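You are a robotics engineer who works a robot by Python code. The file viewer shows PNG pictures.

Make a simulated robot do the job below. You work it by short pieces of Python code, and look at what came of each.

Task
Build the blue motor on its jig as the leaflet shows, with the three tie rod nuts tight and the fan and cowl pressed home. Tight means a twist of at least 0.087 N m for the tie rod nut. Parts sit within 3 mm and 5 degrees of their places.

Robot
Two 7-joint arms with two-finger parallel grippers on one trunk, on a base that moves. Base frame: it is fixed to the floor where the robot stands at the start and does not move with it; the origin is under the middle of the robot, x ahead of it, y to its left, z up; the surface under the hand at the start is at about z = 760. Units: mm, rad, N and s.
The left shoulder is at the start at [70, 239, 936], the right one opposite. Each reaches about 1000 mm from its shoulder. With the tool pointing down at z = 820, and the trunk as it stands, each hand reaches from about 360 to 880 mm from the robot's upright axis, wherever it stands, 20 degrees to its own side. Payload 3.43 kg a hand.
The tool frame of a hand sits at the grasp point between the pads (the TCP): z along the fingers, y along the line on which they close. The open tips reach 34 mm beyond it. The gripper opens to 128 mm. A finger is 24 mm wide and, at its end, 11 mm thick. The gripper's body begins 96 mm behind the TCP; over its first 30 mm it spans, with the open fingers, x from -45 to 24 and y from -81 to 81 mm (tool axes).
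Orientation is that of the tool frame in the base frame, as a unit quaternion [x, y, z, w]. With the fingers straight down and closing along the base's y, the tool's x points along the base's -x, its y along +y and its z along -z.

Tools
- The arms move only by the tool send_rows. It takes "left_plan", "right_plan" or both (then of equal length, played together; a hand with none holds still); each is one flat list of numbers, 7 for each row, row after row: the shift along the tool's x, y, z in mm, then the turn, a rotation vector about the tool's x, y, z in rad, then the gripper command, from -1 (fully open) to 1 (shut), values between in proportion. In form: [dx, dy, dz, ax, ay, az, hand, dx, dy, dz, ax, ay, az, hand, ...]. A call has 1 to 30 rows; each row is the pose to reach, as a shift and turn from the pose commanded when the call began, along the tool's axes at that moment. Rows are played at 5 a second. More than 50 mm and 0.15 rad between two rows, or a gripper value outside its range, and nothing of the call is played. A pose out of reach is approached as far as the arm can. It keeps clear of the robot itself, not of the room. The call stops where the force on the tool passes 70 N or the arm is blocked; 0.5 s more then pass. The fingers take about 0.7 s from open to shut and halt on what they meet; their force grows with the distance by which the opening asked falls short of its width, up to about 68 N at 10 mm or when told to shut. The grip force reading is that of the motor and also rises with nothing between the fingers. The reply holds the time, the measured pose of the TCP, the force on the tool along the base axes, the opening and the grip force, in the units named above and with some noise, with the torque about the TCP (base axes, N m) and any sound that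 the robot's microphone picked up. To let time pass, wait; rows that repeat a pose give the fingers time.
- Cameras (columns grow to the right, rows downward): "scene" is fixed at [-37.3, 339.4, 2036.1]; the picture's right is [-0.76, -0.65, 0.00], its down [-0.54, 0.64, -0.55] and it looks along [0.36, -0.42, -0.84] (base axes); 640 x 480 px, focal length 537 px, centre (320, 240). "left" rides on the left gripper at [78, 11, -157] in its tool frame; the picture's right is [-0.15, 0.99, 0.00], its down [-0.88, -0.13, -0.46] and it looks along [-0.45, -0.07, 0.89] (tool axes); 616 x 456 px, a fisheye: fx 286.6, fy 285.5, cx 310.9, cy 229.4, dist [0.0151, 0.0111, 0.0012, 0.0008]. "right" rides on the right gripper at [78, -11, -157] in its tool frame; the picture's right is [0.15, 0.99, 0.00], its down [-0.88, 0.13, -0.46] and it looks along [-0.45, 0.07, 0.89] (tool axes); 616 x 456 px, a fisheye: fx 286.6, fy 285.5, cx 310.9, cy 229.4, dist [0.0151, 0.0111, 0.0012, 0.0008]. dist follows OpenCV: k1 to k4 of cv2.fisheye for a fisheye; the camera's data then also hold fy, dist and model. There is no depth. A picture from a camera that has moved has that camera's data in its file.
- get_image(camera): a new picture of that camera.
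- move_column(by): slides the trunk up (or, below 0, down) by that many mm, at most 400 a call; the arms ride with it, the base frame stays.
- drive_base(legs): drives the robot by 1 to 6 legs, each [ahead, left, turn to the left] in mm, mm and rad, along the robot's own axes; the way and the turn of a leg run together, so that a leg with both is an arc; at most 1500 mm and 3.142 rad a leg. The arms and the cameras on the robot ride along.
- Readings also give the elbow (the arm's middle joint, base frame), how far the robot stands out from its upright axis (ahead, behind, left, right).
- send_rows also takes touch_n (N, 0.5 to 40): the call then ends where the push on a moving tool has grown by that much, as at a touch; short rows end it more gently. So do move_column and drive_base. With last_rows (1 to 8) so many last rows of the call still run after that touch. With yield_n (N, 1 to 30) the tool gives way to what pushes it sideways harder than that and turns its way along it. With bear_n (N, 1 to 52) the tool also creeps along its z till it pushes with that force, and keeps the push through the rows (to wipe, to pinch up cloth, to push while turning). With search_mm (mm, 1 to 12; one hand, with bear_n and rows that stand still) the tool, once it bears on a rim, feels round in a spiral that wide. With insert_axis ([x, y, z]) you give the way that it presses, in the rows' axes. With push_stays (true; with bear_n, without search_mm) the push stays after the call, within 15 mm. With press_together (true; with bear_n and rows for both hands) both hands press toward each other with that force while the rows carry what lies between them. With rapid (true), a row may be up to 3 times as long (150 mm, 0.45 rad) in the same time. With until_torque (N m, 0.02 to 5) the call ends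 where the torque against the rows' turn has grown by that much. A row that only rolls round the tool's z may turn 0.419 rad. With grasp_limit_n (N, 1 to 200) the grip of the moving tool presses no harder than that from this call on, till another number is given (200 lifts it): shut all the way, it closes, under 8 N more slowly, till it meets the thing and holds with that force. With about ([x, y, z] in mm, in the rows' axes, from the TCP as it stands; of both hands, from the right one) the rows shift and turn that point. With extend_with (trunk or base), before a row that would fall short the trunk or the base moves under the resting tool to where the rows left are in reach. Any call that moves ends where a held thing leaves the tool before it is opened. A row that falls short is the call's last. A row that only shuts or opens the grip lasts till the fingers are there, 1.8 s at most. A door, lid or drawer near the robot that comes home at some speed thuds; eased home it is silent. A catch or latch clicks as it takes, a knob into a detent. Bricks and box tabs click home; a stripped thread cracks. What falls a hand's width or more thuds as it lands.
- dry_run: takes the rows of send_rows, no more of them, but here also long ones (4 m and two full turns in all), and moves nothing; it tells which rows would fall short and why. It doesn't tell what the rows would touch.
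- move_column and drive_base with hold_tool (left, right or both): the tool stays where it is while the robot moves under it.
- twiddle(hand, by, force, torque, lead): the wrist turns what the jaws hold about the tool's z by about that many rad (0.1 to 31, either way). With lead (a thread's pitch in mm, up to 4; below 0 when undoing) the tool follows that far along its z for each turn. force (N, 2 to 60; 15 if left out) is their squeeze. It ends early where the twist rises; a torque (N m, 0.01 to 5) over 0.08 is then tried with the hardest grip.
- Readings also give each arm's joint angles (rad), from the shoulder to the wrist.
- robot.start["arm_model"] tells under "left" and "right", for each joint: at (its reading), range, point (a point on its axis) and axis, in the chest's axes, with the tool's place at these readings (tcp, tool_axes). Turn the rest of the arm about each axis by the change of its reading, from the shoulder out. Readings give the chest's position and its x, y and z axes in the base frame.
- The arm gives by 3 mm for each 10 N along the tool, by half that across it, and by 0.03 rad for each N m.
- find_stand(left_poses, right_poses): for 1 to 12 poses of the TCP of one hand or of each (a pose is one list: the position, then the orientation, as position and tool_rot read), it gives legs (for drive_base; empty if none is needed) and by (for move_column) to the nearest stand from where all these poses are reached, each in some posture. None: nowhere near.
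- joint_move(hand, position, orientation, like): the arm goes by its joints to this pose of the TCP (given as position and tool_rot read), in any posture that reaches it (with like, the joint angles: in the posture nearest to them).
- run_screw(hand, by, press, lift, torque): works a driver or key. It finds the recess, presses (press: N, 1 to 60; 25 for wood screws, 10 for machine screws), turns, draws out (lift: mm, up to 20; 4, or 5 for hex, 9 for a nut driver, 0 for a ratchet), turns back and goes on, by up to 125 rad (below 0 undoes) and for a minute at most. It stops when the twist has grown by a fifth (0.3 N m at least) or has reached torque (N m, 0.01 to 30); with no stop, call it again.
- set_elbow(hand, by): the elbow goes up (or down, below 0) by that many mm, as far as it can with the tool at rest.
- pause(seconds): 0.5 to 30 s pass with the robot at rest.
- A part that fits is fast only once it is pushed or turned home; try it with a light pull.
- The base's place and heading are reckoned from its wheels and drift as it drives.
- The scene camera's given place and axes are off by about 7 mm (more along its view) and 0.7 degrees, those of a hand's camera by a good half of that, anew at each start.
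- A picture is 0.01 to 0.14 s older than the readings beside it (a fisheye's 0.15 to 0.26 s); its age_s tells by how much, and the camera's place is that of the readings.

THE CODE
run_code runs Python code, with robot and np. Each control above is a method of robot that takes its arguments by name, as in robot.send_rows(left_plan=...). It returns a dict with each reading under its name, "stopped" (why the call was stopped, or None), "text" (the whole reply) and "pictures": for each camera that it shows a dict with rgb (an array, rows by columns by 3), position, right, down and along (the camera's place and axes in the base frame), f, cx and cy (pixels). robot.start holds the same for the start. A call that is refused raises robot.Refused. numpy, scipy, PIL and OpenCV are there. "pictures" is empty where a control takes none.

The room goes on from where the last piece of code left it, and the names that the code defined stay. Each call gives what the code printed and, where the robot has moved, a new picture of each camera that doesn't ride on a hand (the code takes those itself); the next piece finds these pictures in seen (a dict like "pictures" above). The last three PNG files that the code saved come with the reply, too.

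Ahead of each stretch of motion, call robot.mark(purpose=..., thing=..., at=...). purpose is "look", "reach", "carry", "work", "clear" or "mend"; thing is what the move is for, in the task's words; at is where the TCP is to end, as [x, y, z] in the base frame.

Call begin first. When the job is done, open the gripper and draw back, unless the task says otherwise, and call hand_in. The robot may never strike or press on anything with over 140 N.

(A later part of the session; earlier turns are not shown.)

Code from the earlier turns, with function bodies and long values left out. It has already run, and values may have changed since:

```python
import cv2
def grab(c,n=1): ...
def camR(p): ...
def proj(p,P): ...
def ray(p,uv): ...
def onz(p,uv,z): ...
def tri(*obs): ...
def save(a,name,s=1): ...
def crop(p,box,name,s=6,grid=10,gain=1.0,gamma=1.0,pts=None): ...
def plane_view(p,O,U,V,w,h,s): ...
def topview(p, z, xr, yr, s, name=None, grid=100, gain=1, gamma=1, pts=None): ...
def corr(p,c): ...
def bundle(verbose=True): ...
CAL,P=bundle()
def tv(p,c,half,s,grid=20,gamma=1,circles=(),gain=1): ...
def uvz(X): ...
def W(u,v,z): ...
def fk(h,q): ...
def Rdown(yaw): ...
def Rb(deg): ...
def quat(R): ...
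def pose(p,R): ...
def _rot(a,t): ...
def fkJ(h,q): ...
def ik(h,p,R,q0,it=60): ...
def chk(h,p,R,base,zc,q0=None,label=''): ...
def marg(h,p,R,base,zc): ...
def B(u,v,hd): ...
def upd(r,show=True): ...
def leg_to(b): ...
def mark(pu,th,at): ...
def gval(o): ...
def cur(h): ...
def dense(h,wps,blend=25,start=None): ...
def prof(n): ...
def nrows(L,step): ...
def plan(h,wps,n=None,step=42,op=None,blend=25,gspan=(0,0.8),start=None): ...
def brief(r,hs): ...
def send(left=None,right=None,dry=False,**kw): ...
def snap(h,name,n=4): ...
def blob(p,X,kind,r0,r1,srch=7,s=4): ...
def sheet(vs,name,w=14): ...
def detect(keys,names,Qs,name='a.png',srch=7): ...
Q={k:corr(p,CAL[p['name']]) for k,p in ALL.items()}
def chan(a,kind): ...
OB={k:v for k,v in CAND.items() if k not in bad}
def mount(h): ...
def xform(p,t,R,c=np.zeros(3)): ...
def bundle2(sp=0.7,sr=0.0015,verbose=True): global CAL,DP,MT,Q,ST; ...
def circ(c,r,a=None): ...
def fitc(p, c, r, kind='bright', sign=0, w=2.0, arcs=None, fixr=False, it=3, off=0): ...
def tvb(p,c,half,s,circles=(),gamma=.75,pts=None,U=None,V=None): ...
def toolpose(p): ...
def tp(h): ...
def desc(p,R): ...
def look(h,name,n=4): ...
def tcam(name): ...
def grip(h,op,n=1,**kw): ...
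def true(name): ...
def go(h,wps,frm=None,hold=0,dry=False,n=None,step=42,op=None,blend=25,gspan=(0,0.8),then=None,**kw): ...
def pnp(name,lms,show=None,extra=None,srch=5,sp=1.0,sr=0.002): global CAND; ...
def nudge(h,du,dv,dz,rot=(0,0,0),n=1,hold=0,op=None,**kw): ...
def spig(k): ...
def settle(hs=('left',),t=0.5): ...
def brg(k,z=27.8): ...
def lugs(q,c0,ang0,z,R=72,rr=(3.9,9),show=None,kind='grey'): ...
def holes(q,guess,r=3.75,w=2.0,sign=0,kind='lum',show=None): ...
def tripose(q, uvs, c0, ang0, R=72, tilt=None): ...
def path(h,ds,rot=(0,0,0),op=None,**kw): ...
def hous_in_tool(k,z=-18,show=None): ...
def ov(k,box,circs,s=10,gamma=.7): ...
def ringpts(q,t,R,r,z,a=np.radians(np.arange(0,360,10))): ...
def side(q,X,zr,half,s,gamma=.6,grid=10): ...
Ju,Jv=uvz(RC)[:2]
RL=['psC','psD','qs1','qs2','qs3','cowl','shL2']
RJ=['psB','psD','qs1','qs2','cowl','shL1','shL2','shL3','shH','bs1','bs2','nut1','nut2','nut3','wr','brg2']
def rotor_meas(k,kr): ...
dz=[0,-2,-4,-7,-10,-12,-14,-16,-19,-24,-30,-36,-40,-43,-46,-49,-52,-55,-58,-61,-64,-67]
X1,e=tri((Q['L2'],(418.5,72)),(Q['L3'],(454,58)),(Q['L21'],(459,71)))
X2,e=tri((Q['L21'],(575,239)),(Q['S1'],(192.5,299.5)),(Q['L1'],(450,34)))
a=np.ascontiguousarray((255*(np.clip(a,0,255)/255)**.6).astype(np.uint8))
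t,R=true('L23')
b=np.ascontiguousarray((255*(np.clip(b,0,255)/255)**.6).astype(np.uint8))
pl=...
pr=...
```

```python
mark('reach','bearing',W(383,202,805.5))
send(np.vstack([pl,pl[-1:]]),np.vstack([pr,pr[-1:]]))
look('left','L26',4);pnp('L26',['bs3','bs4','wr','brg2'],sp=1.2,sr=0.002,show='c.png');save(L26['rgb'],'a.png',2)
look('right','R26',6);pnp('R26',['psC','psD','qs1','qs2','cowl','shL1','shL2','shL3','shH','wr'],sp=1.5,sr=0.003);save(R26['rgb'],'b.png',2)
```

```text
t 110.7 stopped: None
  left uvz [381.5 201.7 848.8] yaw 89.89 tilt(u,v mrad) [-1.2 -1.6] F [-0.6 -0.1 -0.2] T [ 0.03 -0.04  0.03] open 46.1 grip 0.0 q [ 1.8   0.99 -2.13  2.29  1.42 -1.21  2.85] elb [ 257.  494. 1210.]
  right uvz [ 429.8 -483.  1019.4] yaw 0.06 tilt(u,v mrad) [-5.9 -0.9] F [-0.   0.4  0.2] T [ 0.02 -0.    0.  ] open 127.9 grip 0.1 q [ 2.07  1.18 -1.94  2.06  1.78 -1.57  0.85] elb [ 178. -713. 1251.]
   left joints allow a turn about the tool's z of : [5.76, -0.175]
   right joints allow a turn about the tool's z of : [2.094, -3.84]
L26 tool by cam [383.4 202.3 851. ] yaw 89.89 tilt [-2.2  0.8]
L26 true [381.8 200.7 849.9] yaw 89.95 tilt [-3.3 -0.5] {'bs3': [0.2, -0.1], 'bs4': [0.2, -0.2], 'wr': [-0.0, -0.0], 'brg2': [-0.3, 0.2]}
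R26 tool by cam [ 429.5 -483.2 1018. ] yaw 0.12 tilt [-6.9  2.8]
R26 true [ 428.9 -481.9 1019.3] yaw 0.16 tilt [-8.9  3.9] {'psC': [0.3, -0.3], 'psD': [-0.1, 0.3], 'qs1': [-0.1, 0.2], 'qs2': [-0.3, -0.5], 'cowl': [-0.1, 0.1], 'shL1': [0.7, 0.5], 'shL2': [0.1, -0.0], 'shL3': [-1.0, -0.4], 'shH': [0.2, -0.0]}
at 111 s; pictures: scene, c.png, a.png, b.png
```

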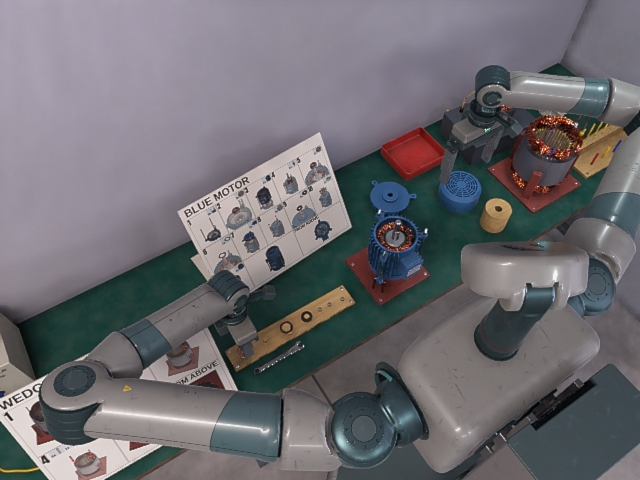

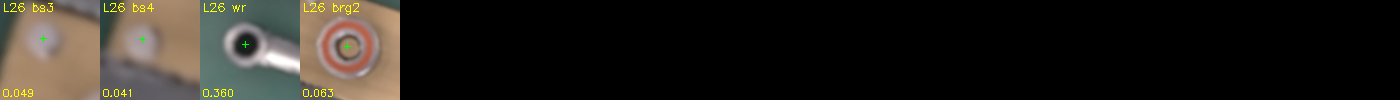

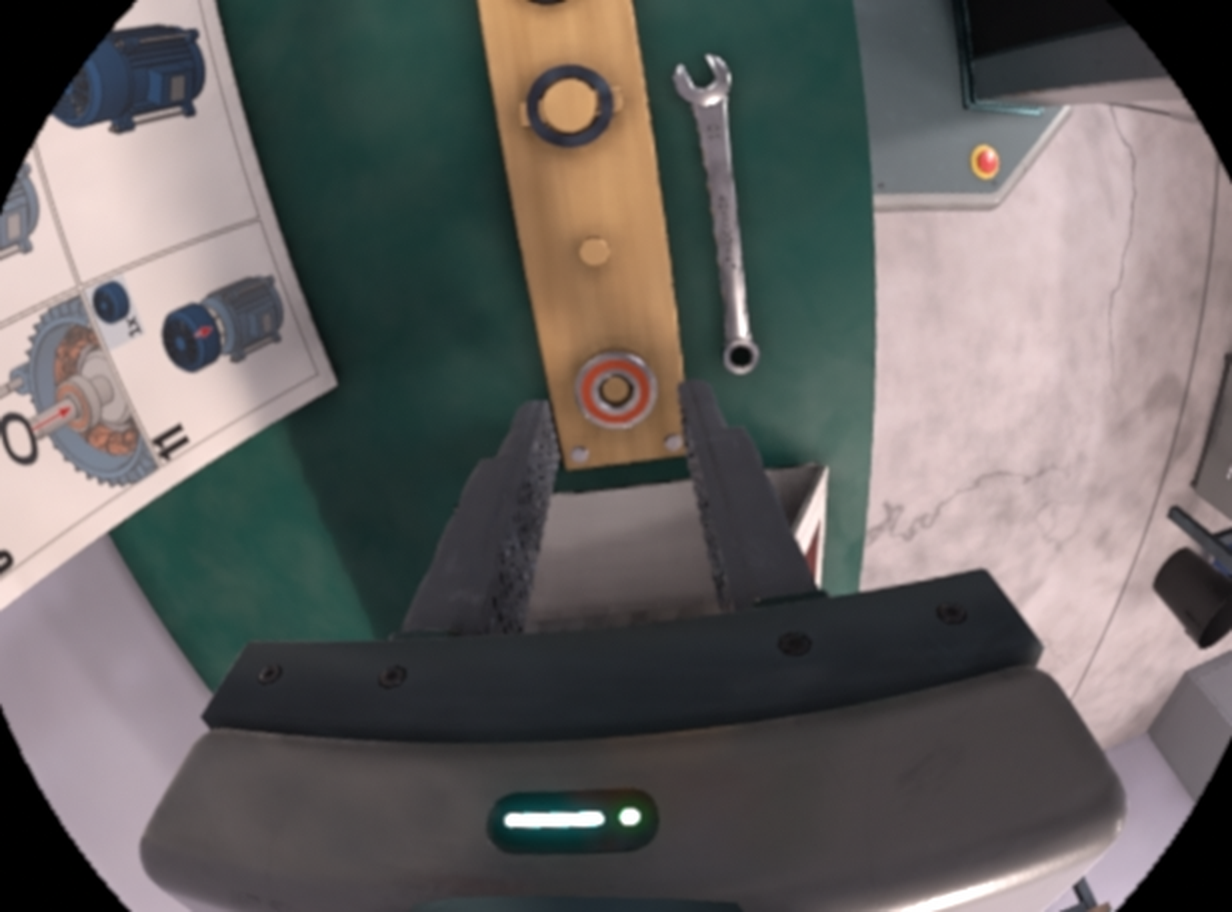

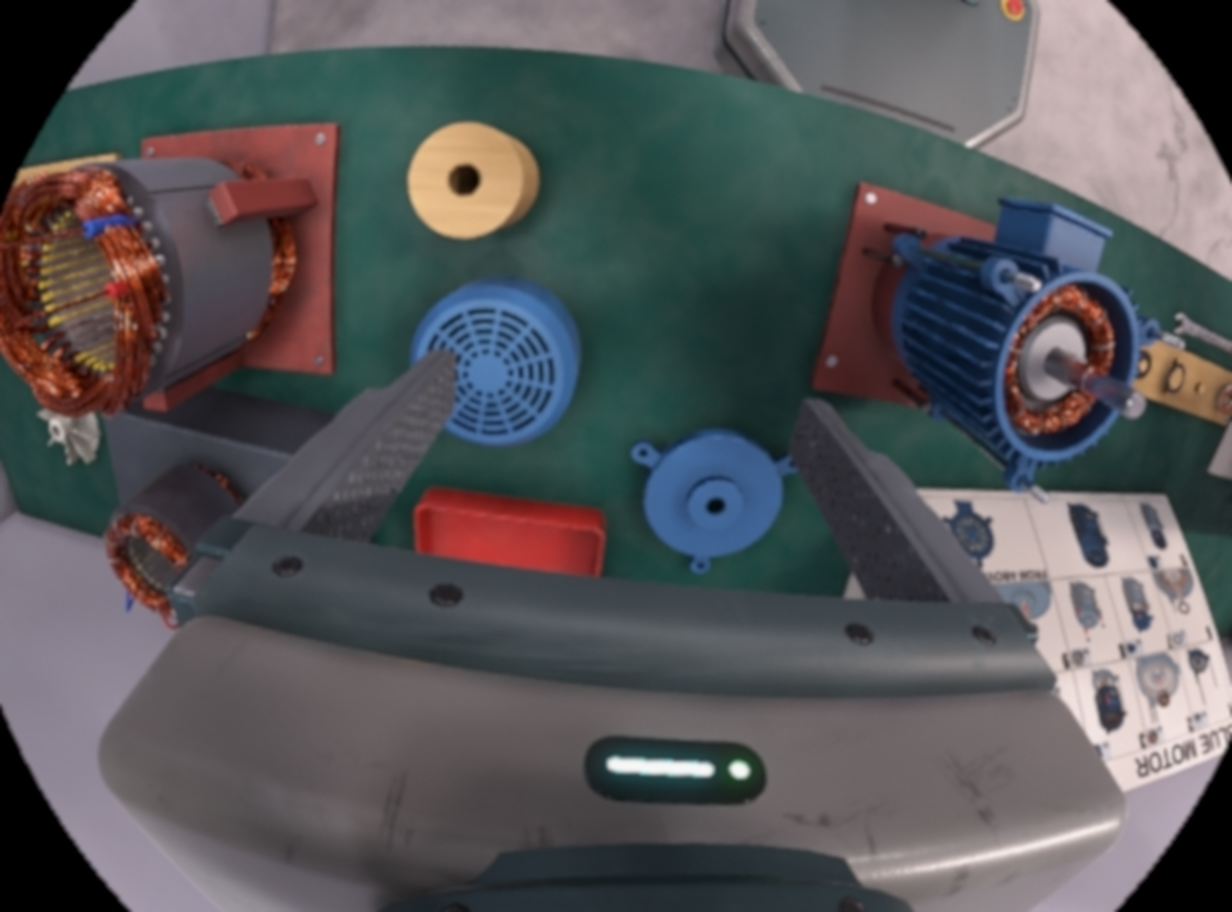

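```python
go('left',[(W(383.2,203,807),Rb(90))],frm='L26',step=16,then=0,grasp_limit_n=35)
look('left','L27',4);pnp('L27',['bs3','bs4','wr'],sp=1.2,sr=0.002);crop(L27,(250,160,370,260),'a.png',s=8)
zb=true('L27')[0][2]-777.2; print(zb,brg('L27',zb))
save(np.hstack([tvb(Q[k],W(382,85,774),25,9) for k in ['L26','L27','L2']]),'b.png')
```

```text
t 112.8 stopped: None
  left uvz [383.5 205.6 807.7] yaw 89.89 tilt(u,v mrad) [8.4 1.3] F [-0.8  0.1 -1.2] T [-0.03  0.04 -0.01] open 33.9 grip 32.5 q [ 1.66  0.99 -2.1   2.25  1.31 -1.19  2.86] elb [ 263.  494. 1177.]
   left joints allow a turn about the tool's z of : [5.934, -0.175]
L27 tool by cam [384.5 204.8 808. ] yaw 89.93 tilt [6.2 0.1]
L27 true [384.2 203.1 807.2] yaw 89.89 tilt [ 5.5 -1. ] {'bs3': [-0.4, -0.4], 'bs4': [3.0, 0.0], 'wr': [-0.1, 0.2]}
29.96539757941946 (array([-0.742, -0.105, 29.965]), array([428.802,  74.162, 777.2  ]))
at 113 s; pictures: scene, a.png, b.png
```

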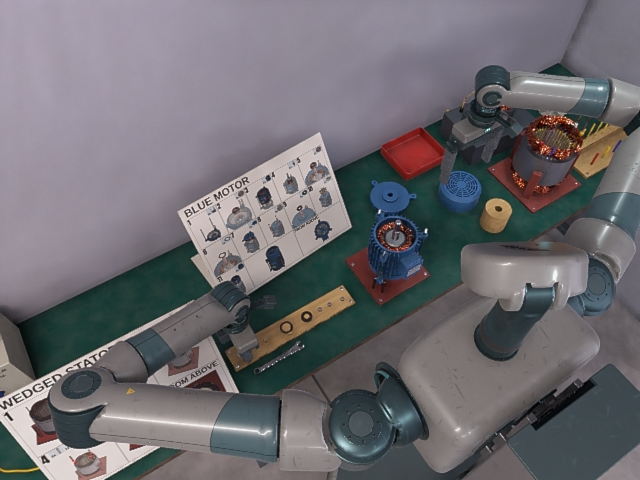

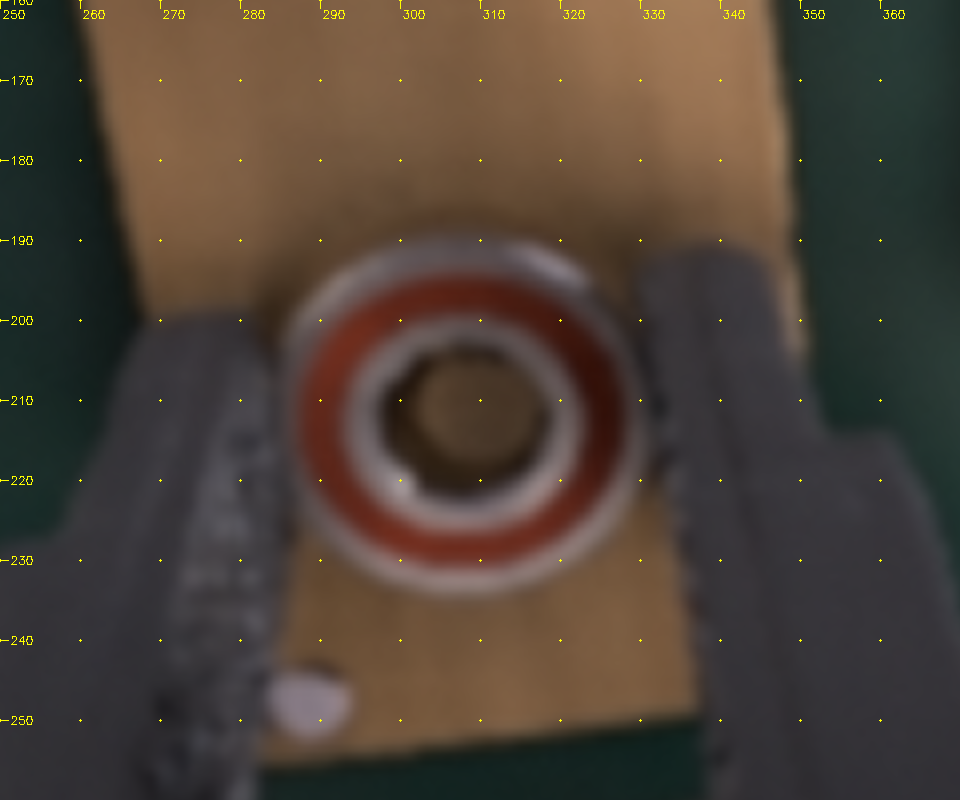

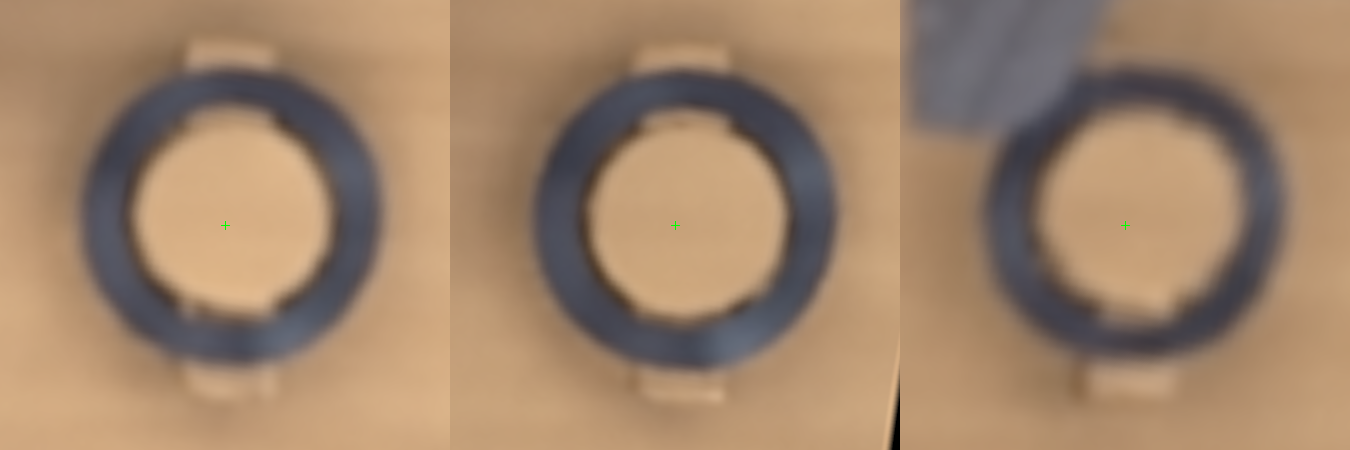

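```python
for k in [k for k in OB if k[0] in ('L27',)]: del OB[k]
snap('scene','S27',8);Q['S27']=corr(S27,CAL['scene'])
mark('carry','bearing',W(Ju,Jv,977))
wp=[(W(384,202,860),Rb(90)),(W(384,130,990),Rb(82)),(W(386,-120,1085),Rb(25)),(W(Ju-0.7,Jv,1085),Rb(0)),(W(Ju-0.7,Jv,1075),Rb(0))]
go('left',wp,frm='L27',blend=15,hold=1)
JL2=['psB','psD','bs1','bs2','nut1','nut2','nut3','cowl','qs1','qs2','shL1','shH','wr']
look('left','L28',6);pnp('L28',JL2,sp=1.5,sr=0.003);save(L28['rgb'],'a.png',2);crop(L28,(255,125,365,245),'b.png',s=8,gamma=.8)
```

```text
t 117.0 stopped: None
  left uvz [ 388.9 -241.9 1076.5] yaw 0.18 tilt(u,v mrad) [3.6 2.6] F [0.7 0.8 0. ] T [ 0.03  0.01 -0.01] open 33.9 grip 32.9 q [ 1.94 -0.05 -1.57  1.69  1.92 -1.51  1.73] elb [ 404.   99. 1324.]
   left joints allow a turn about the tool's z of : [4.712, -1.745]
L28 tool by cam [ 388.3 -241.8 1075.3] yaw 0.24 tilt [4.1 2.8]
L28 true [ 387.8 -240.2 1076.4] yaw 0.50 tilt [3.3 4.3] {'psB': [0.3, -0.1], 'psD': [-0.3, 0.0], 'bs1': [-0.0, -0.0], 'bs2': [0.3, -0.1], 'nut1': [-0.2, -0.0], 'nut2': [-0.2, 0.1], 'nut3': [-0.1, -0.1], 'cowl': [-0.1, -0.2], 'qs1': [0.0, 0.4], 'qs2': [-0.1, -0.0], 'shL1': [0.3, 0.1], 'wr': [0.1, 0.1]}
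at 117 s; pictures: scene, a.png, b.png
```

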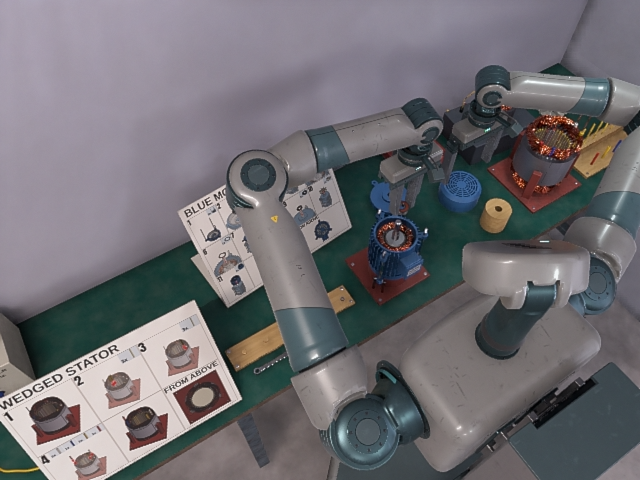

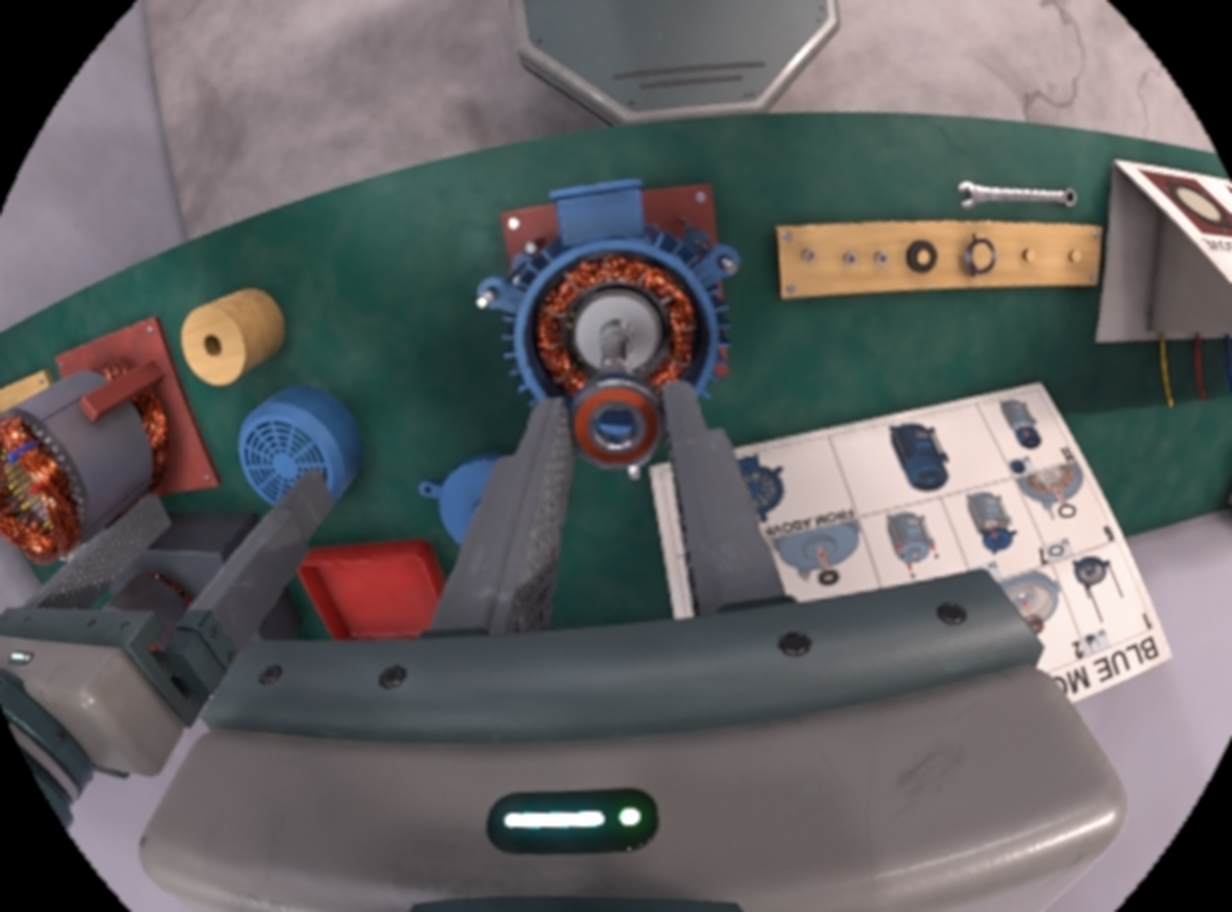

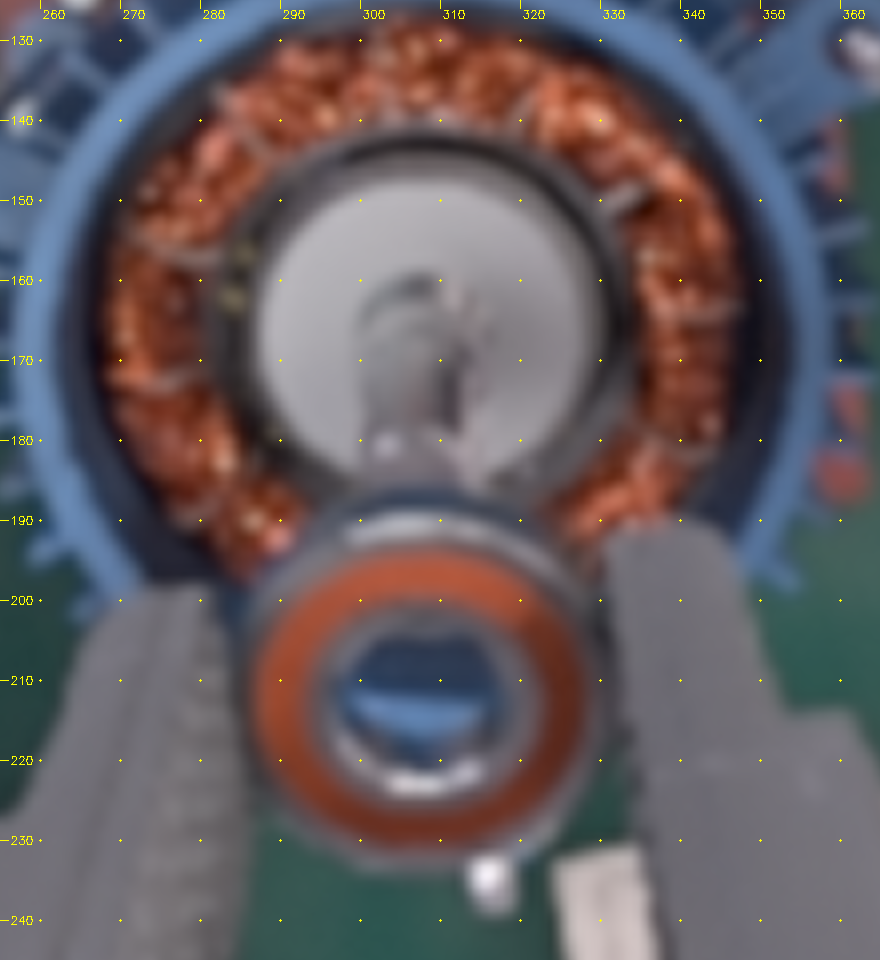

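```python
RW=['psC','psD','qs1','qs2','cowl','shL1','shH']
look('right','R28',6);pnp('R28',RW,sp=1.5,sr=0.003)
for k in ('L28','R28'):
    print(k,'rim',uvz(fitc(Q[k],W(Ju,Jv,932.3),50,'lum',1,w=2.5)[0]))
    for z in (914.5,916): 
        c,r,e,E=fitc(Q[k],W(Ju,Jv,z),24,'lum',-1,w=3); print(k,'rotor',uvz(c),r,e)
save(np.hstack([tvb(Q[k],W(Ju,Jv,986),16,14,(7,),gamma=1) for k in ['L28','R28','S27']]),'a.png')
save(side(Q['R28'],W(Ju,Jv,0),(890,1070),35,6,gamma=.8),'b.png')
print(brg('L28',30)[0])
```

```text
R28 tool by cam [ 429.6 -483.4 1017.8] yaw 0.12 tilt [-6.5  2.4]
R28 true [ 428.6 -482.8 1019.1] yaw 0.17 tilt [-7.3  3.1] {'psC': [-0.1, 0.0], 'psD': [-0.0, 0.1], 'qs1': [-0.1, 0.1], 'qs2': [-0.3, -0.2], 'cowl': [-0.1, -0.1], 'shL1': [0.9, 0.2], 'shH': [0.1, -0.2]}
L28 rim [ 388.7 -240.7  932.3]
L28 rotor [ 389.8 -241.4  914.5] 23.041349485389983 0.14259837360928884
L28 rotor [ 389.5 -241.3  916. ] 22.94448602653658 0.1471403829246114
R28 rim [ 387.9 -238.3  932.3]
R28 rotor [ 387.7 -239.1  914.5] 25.544956825801393 0.5846034322064284
R28 rotor [ 387.5 -240.4  916. ] 25.383874428386676 0.6341887237267088
[-0.802 -0.288 30.   ]
at 117 s; pictures: a.png, b.png
```

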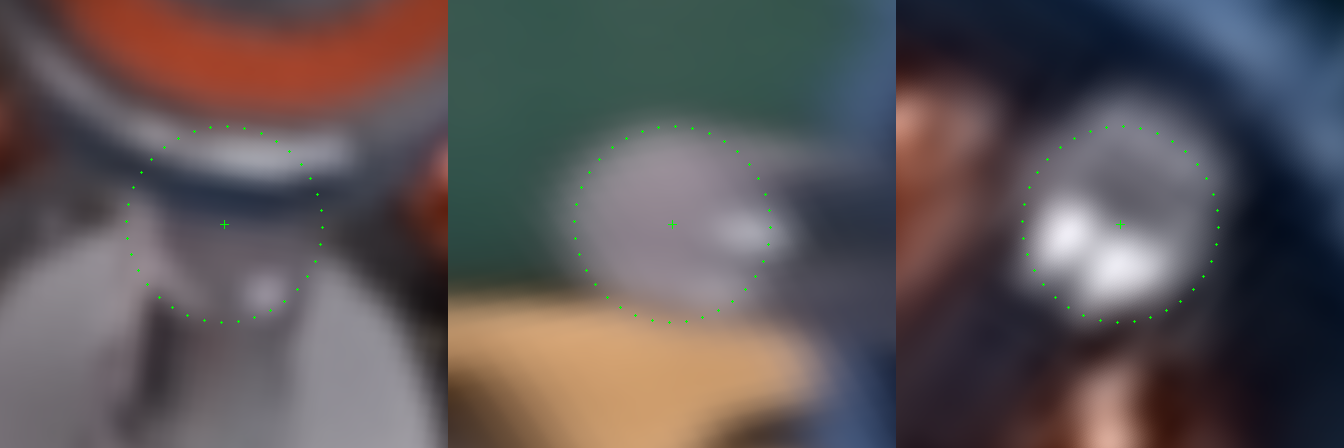

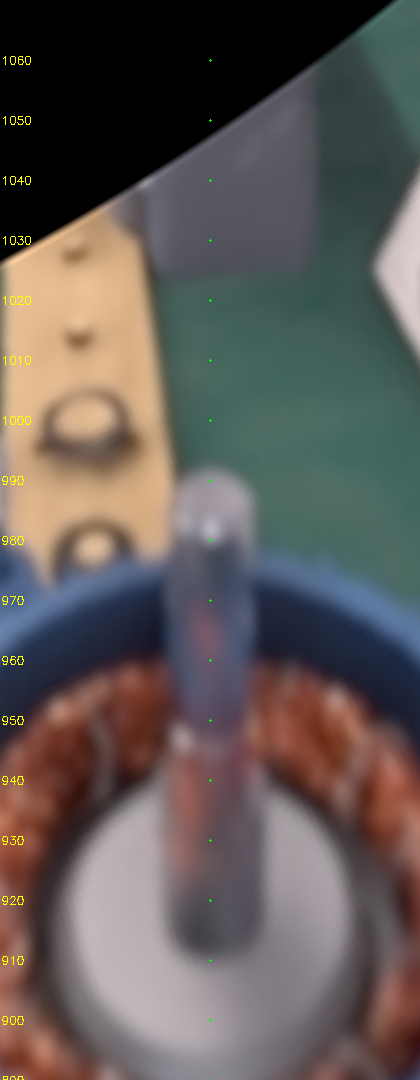

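```python
dz=[-5,-16,-28,-38,-44,-47,-49,-51,-54,-60,-68,-76,-81,-84,-87,-90,-93,-96,-98,-100,-102,-104,-106,-108]
path('left',[(-0.1,-0.7,z) for z in dz],touch_n=6)
look('left','L29',4);pnp('L29',JL2,sp=1.5,sr=0.003);crop(L29,(235,125,385,265),'a.png',s=6,gamma=.8);print(brg('L29',30)[0])
look('right','R29',4);crop(R29,(480,110,616,260),'b.png',s=6,gamma=.7)
```

```text
t 122.9 stopped: stopped in row 22 (left hand): the force on the tool changed by as much as was asked; the commanded pose now lies on the row's line, as far along as the tool got
  left uvz [ 389.  -242.1  977.9] yaw 0.29 tilt(u,v mrad) [3.6 2.6] F [-0.9  2.4  0.2] T [0.03 0.02 0.02] open 33.9 grip 33.0 q [ 1.82 -0.06 -1.69  1.75  1.78 -1.4   1.78] elb [ 417.   92. 1267.]
   left joints allow a turn about the tool's z of : [4.712, -1.571]
   stopped in row 22 (left hand) : the force on the tool changed by as much as was asked; the commanded pose now lies on the row's line, as far along as the tool got
L29 tool by cam [ 389.  -242.   979.5] yaw 0.29 tilt [2.4 2.9]
L29 true [ 388.5 -241.6  978. ] yaw 0.37 tilt [3.6 1.7] {'psB': [0.1, -0.3], 'psD': [0.1, -0.1], 'bs1': [0.1, -0.4], 'bs2': [0.1, 0.0], 'nut1': [-0.3, 0.1], 'nut2': [-0.3, 0.1], 'nut3': [0.0, 0.0], 'cowl': [-0.2, -0.3], 'qs1': [0.3, 0.3], 'qs2': [-0.2, 0.1], 'shL1': [0.2, 0.3], 'wr': [-0.0, 0.2]}
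[-0.963 -0.028 30.   ]
R29 tool by cam [ 429.8 -483.6 1017.7] yaw 0.10 tilt [-6.8  2.5]
at 123 s; pictures: scene, a.png, b.png
```

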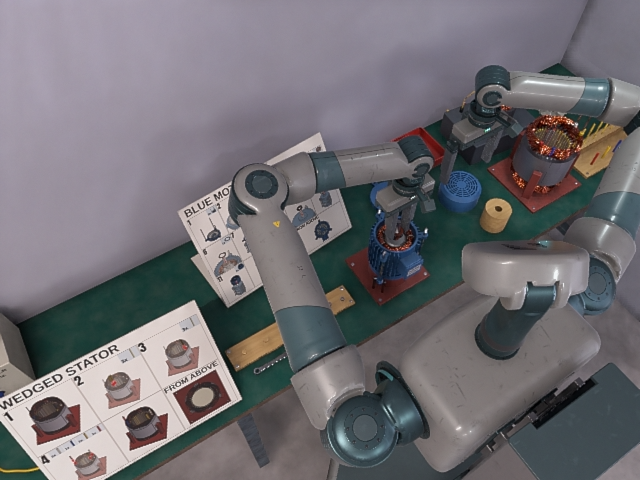

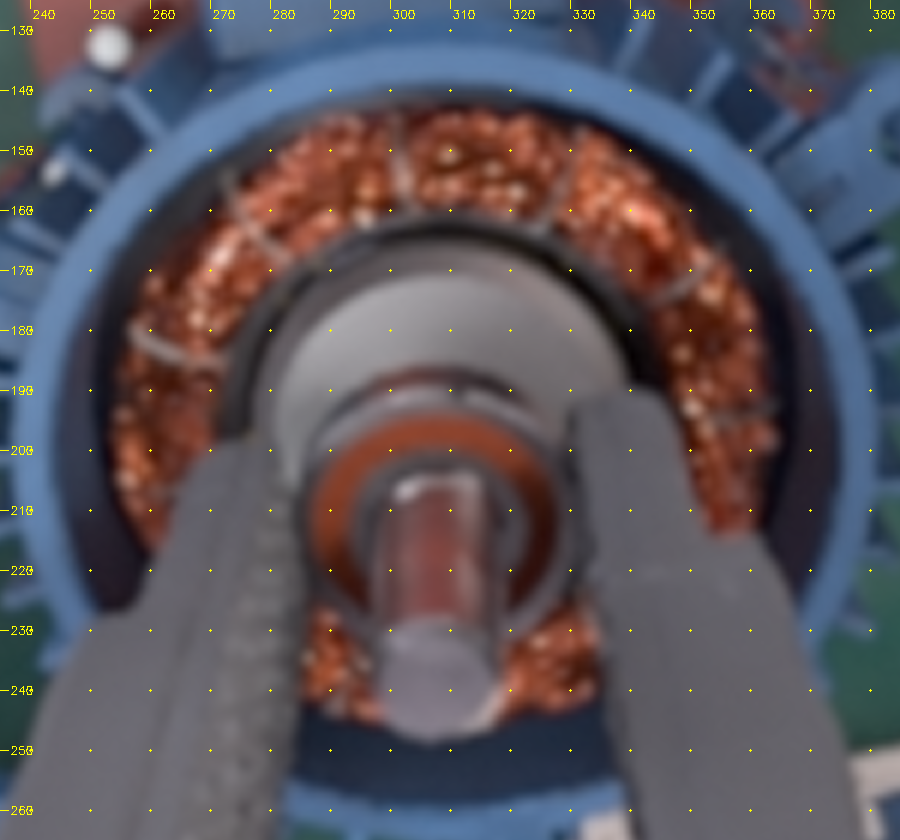

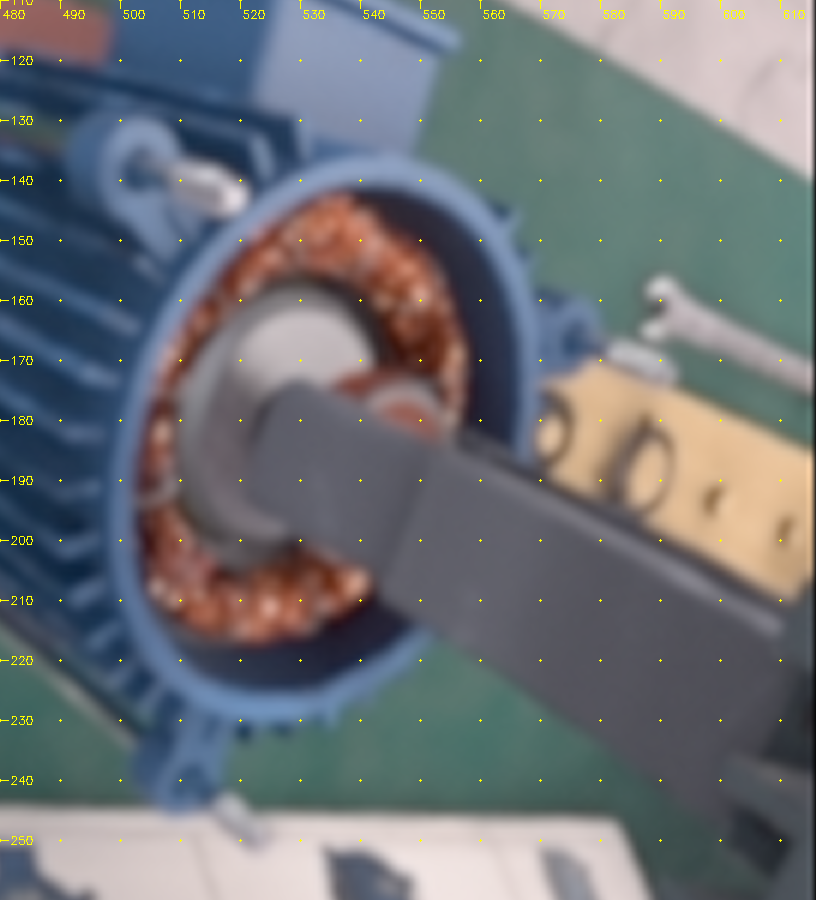

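```python
mark('clear','bearing',W(388,-241,1045))
path('left',[(0,0.3,-1,0),(0,0.3,-1,44),(0,0.3,-1,44)])
look('left','L30',4);pnp('L30',JL2,sp=1.5,sr=0.003)
mark('reach','wave washer',W(383,84,807))
wp=[(W(388.3,-241,1050),Rb(0)),(W(386,-100,1030),Rb(0)),(W(382.3,84,900),Rb(0)),(W(382.3,84,830),Rb(0))]
go('left',wp,frm='L30',blend=15,hold=1)
BL=['psA','psB','bs1','bs2','bs3','bs4','nut1','nut2','nut3','wr']
look('left','L31',6);pnp('L31',BL,sp=1.5,sr=0.003);save(L31['rgb'],'a.png',2);crop(L31,(0,170,110,340),'b.png',s=6,gamma=.55,grid=0)
look('right','R31',6);pnp('R31',RW,sp=1.5,sr=0.003);save(side(Q['R31'],W(Ju,Jv,0),(890,1010),45,6,gamma=.8),'c.png')
obs=[]
for k in ['L26','L27','L2','L5','L7','L24','L28','L31','L17']:
    c,r,e,E=fitc(Q[k],W(383,84.1,774),16.6,'lum',1,w=2.5);print(k,uvz(c),round(r,2),round(e,2)); obs.append((Q[k],proj(Q[k],c)[0]))
X,e=tri(*obs);print(uvz(X),e)
```

```text
t 123.8 stopped: None
  left uvz [ 389.8 -241.6  977.2] yaw 0.40 tilt(u,v mrad) [-1.7 -2.3] F [ 0.1 -0.4  0.6] T [0.01 0.   0.  ] open 43.8 grip 0.1 q [ 1.81 -0.06 -1.69  1.75  1.78 -1.4   1.78] elb [ 422.   93. 1264.]
   left_mean force : [-0.04, -0.15, -0.28]
   right_mean force : [0.2, 0.12, -0.37]
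   left joints allow a turn about the tool's z of : [4.712, -1.571]
L30 tool by cam [ 389.3 -241.3  977.7] yaw 0.30 tilt [-1.9 -3.1]
L30 true [ 389.3 -241.4  977. ] yaw 0.35 tilt [-1. -2.] {'psB': [0.1, -0.1], 'psD': [0.0, 0.2], 'bs1': [0.2, -0.1], 'bs2': [0.0, -0.1], 'nut1': [-0.2, 0.1], 'nut2': [-0.2, 0.1], 'nut3': [0.0, -0.1], 'cowl': [-0.2, -0.1], 'qs1': [0.2, 0.3], 'qs2': [-0.1, -0.8], 'shL1': [0.1, 0.4], 'wr': [0.0, 0.0]}
t 127.4 stopped: None
  left uvz [381.9  82.8 831.7] yaw -0.07 tilt(u,v mrad) [-0.6  4. ] F [-0.2 -0.4 -0.1] T [ 0.   -0.01 -0.02] open 43.8 grip 0.0 q [ 1.59  0.71 -1.92  2.26  1.36 -1.31  1.57] elb [ 351.  407. 1162.]
   left joints allow a turn about the tool's z of : [4.712, -1.396]
L31 tool by cam [383.2  83.4 831. ] yaw -0.16 tilt [-2.8  4.5]
L31 true [381.9  82.7 832.1] yaw -0.21 tilt [-3.6  6.3] {'psA': [-0.1, -0.5], 'psB': [0.1, 0.1], 'bs1': [-0.1, 0.2], 'bs2': [0.2, 0.1], 'bs3': [0.1, -0.0], 'bs4': [0.1, 0.1], 'nut1': [-0.2, 0.0], 'nut2': [0.1, -0.0], 'nut3': [-0.0, -0.1], 'wr': [-0.1, -0.1]}
R31 tool by cam [ 429.6 -483.3 1018.2] yaw 0.10 tilt [-6.2  2.1]
R31 true [ 428.6 -482.5 1019.1] yaw 0.16 tilt [-7.2  2.8] {'psC': [-0.2, -0.2], 'psD': [0.1, 0.2], 'qs1': [-0.0, 0.1], 'qs2': [-0.4, -0.2], 'cowl': [-0.1, -0.1], 'shL1': [0.8, 0.3], 'shH': [0.1, -0.2]}
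L26 [383.   84.3 774. ] 16.81 0.12
L27 [382.7  83.9 774. ] 16.91 0.12
L2 [383.3  84.  774. ] 16.74 0.2
L5 [383.   84.9 774. ] 16.39 0.31
L7 [383.1  85.  774. ] 16.46 0.24
L24 [383.1  84.1 774. ] 16.47 0.13
L28 [383.  84. 774.] 16.51 0.22
L31 [383.3  83.8 774. ] 16.83 0.12
L17 [383.1  86.8 774. ] 15.32 0.22
[383.   84.2 774.9] [array([-0.1, -0.3]), array([-0.5,  0.2]), array([-0.1, -0. ]), array([0.1, 0.1]), array([0.2, 0.1]), array([ 0.1, -0. ]), array([0.3, 0.1]), array([ 0.4, -0.1]), array([0.8, 0. ])]
at 127 s; pictures: scene, a.png, b.png, c.png
```

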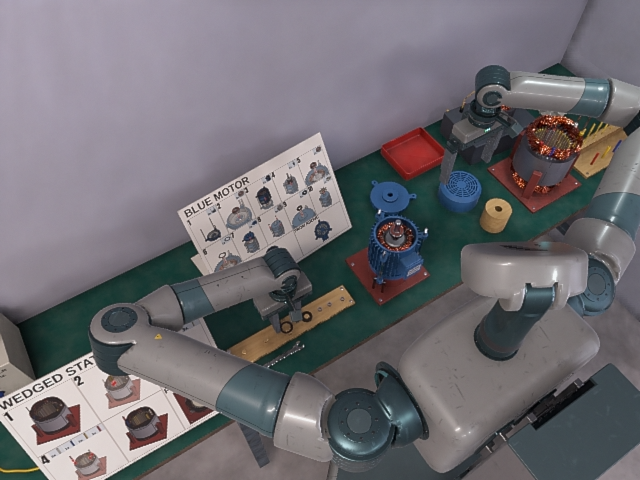

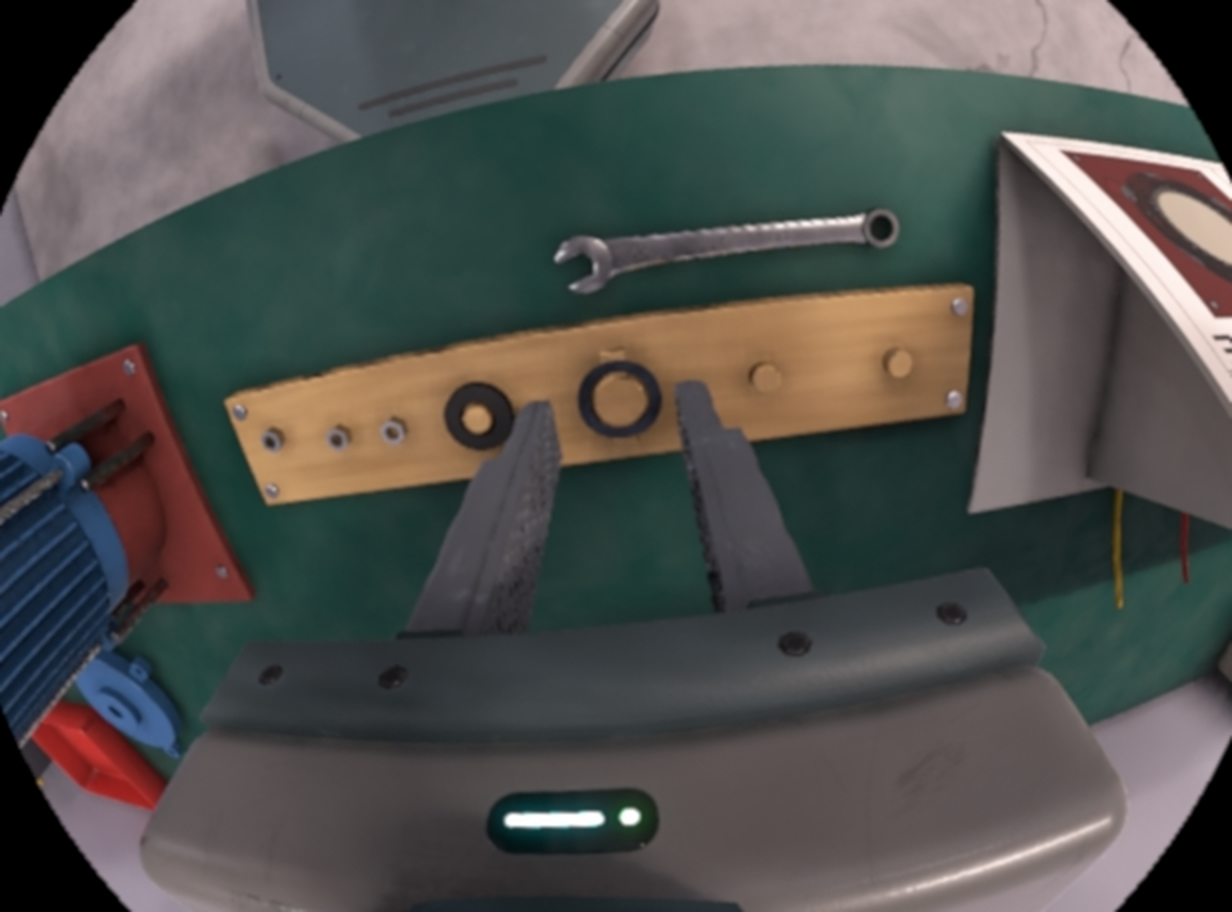

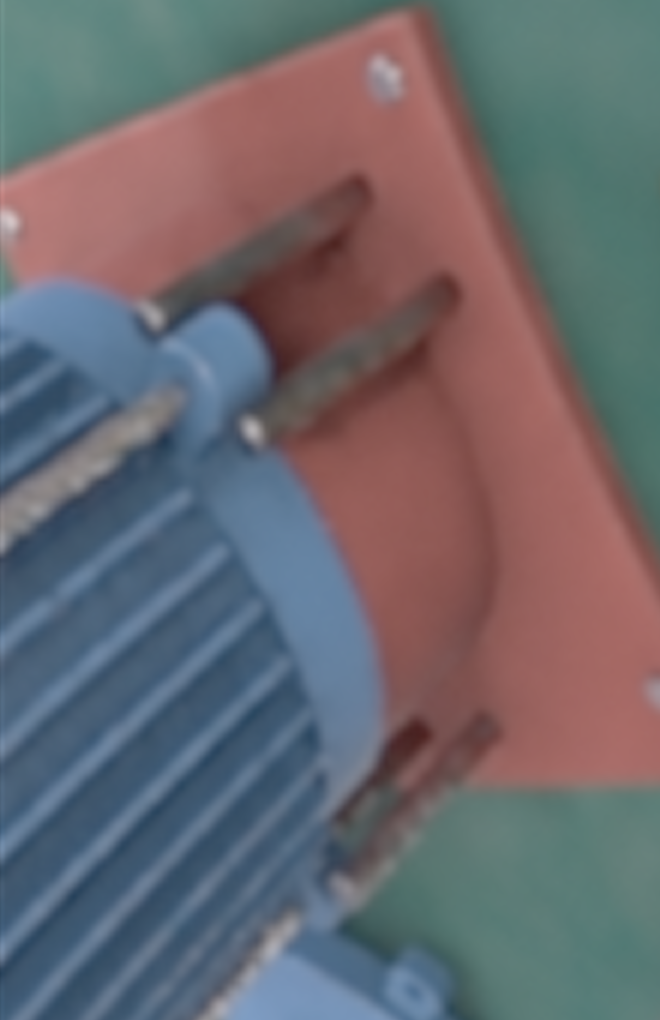

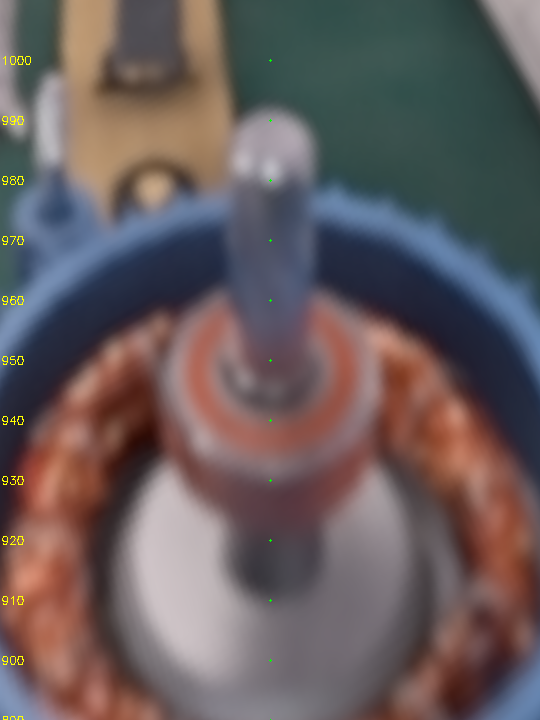

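```python
go('left',[(W(382.4,84.0,806.3),Rb(0))],frm='L31',step=12,then=0,grasp_limit_n=14)
look('left','L32',4);pnp('L32',BL,sp=1.5,sr=0.003);crop(L32,(250,160,370,260),'a.png',s=8)
zw=true('L32')[0][2]-774.9; print(zw,fitc(tcam('L32'),[0,0,zw],16.6,'lum',1,w=2.5,arcs=[(-60,60),(120,240)])[:3])
```

```text
t 129.9 stopped: None
  left uvz [382.9  85.5 806.8] yaw -0.18 tilt(u,v mrad) [0. 0.] F [ 0.9 -1.2  2.6] T [0.01 0.   0.01] open 33.4 grip 10.3 q [ 1.54  0.71 -1.93  2.24  1.3  -1.29  1.57] elb [ 346.  407. 1145.]
   left joints allow a turn about the tool's z of : [4.712, -1.396]
L32 tool by cam [384.2  85.8 804.9] yaw -0.25 tilt [ 1.6 -0.5]
L32 true [383.2  84.9 805.6] yaw -0.23 tilt [ 3.1 -0.8] {'psA': [-0.1, 0.2], 'psB': [0.0, 0.1], 'bs1': [-0.2, 0.1], 'bs2': [0.1, -0.1], 'bs3': [0.1, -0.0], 'bs4': [0.2, 0.0], 'nut1': [0.1, -0.1], 'nut2': [0.0, -0.2], 'nut3': [-0.2, -0.2], 'wr': [-0.2, 0.1]}
30.7342086639527 (array([ 0.448, -0.064, 30.734]), np.float64(16.803851808327316), np.float64(0.23999198218090356))
at 130 s; pictures: scene, a.png
```

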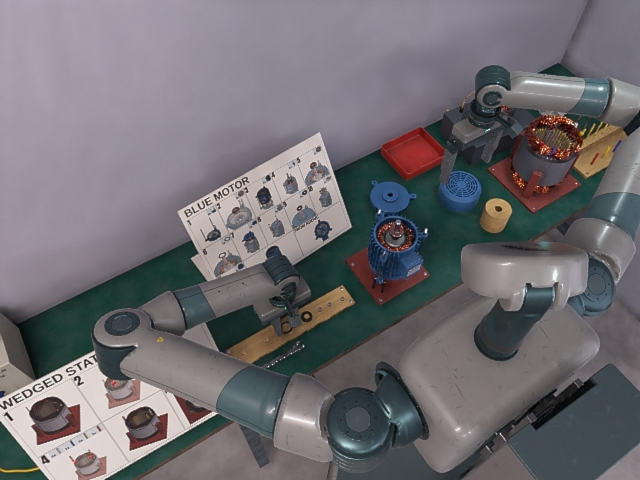

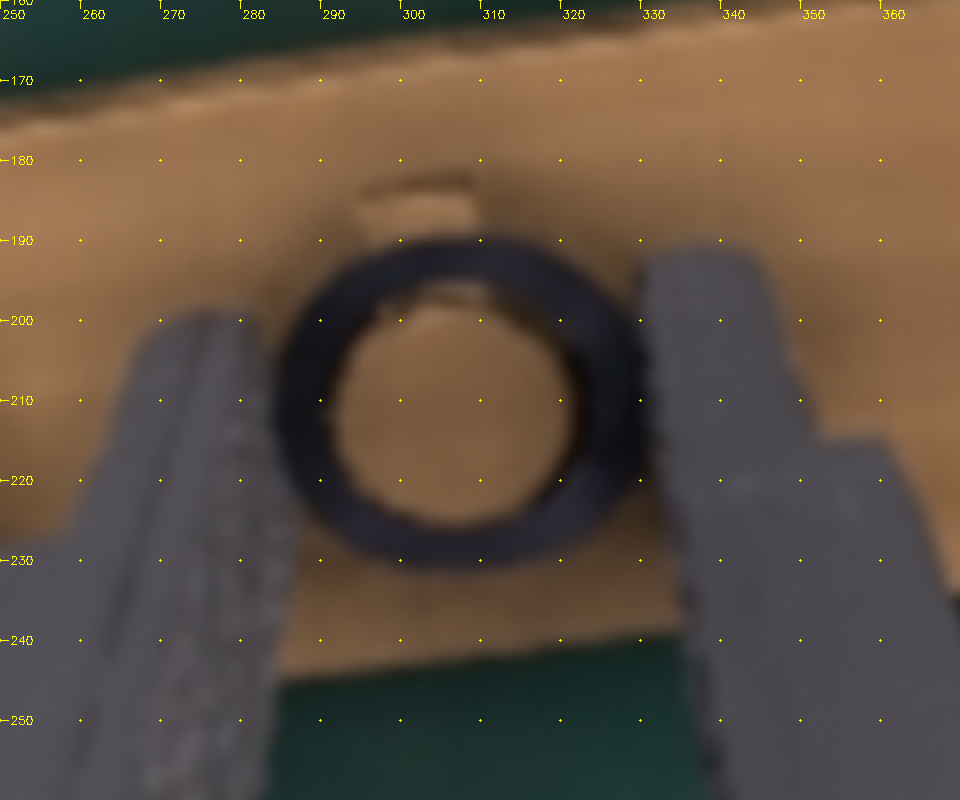

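```python
mark('carry','wave washer',W(388.8,-240.9,986))
wp=[(W(383.2,84.3,815),Rb(0)),(W(383.2,84,870),Rb(0)),(W(386,-90,1045),Rb(0)),(W(388.8,-240.9,1065),Rb(0)),(W(388.8,-240.9,1030),Rb(0))]
go('left',wp,frm='L32',blend=10,step=36,hold=1)
look('left','L33',4);pnp('L33',JL2,sp=1.5,sr=0.003);crop(L33,(240,125,380,255),'a.png',s=7,gamma=.8)
print(fitc(tcam('L33'),[0,0,zw],16.6,'lum',1,w=2.5,arcs=[(-60,60),(120,240)])[:3])
```

```text
t 134.0 stopped: None
  left uvz [ 388.9 -241.3 1031.1] yaw 0.18 tilt(u,v mrad) [-1.3 -4.3] F [ 0.3 -0.7  0.7] T [-0.02 -0.02  0.01] open 33.4 grip 9.9 q [ 1.88 -0.04 -1.63  1.73  1.87 -1.45  1.75] elb [ 414.   99. 1299.]
   left joints allow a turn about the tool's z of : [4.712, -1.745]
L33 tool by cam [ 389.3 -240.2 1031.9] yaw 0.26 tilt [ 0.1 -3.1]
L33 true [ 388.5 -240.1 1031.3] yaw 0.28 tilt [ 0.3 -3.3] {'psB': [0.2, -0.1], 'psD': [-0.1, -0.3], 'bs1': [-0.1, 0.0], 'bs2': [-0.0, 0.0], 'nut1': [-0.1, -0.1], 'nut2': [-0.1, -0.1], 'nut3': [-0.0, 0.0], 'cowl': [-0.1, -0.2], 'qs1': [0.3, 0.2], 'qs2': [-0.2, 0.1], 'shL1': [0.2, 0.2], 'wr': [0.0, 0.2]}
(array([ 0.577,  0.04 , 30.734]), np.float64(16.596457657637004), np.float64(0.21160497921306032))
at 134 s; pictures: scene, a.png
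```

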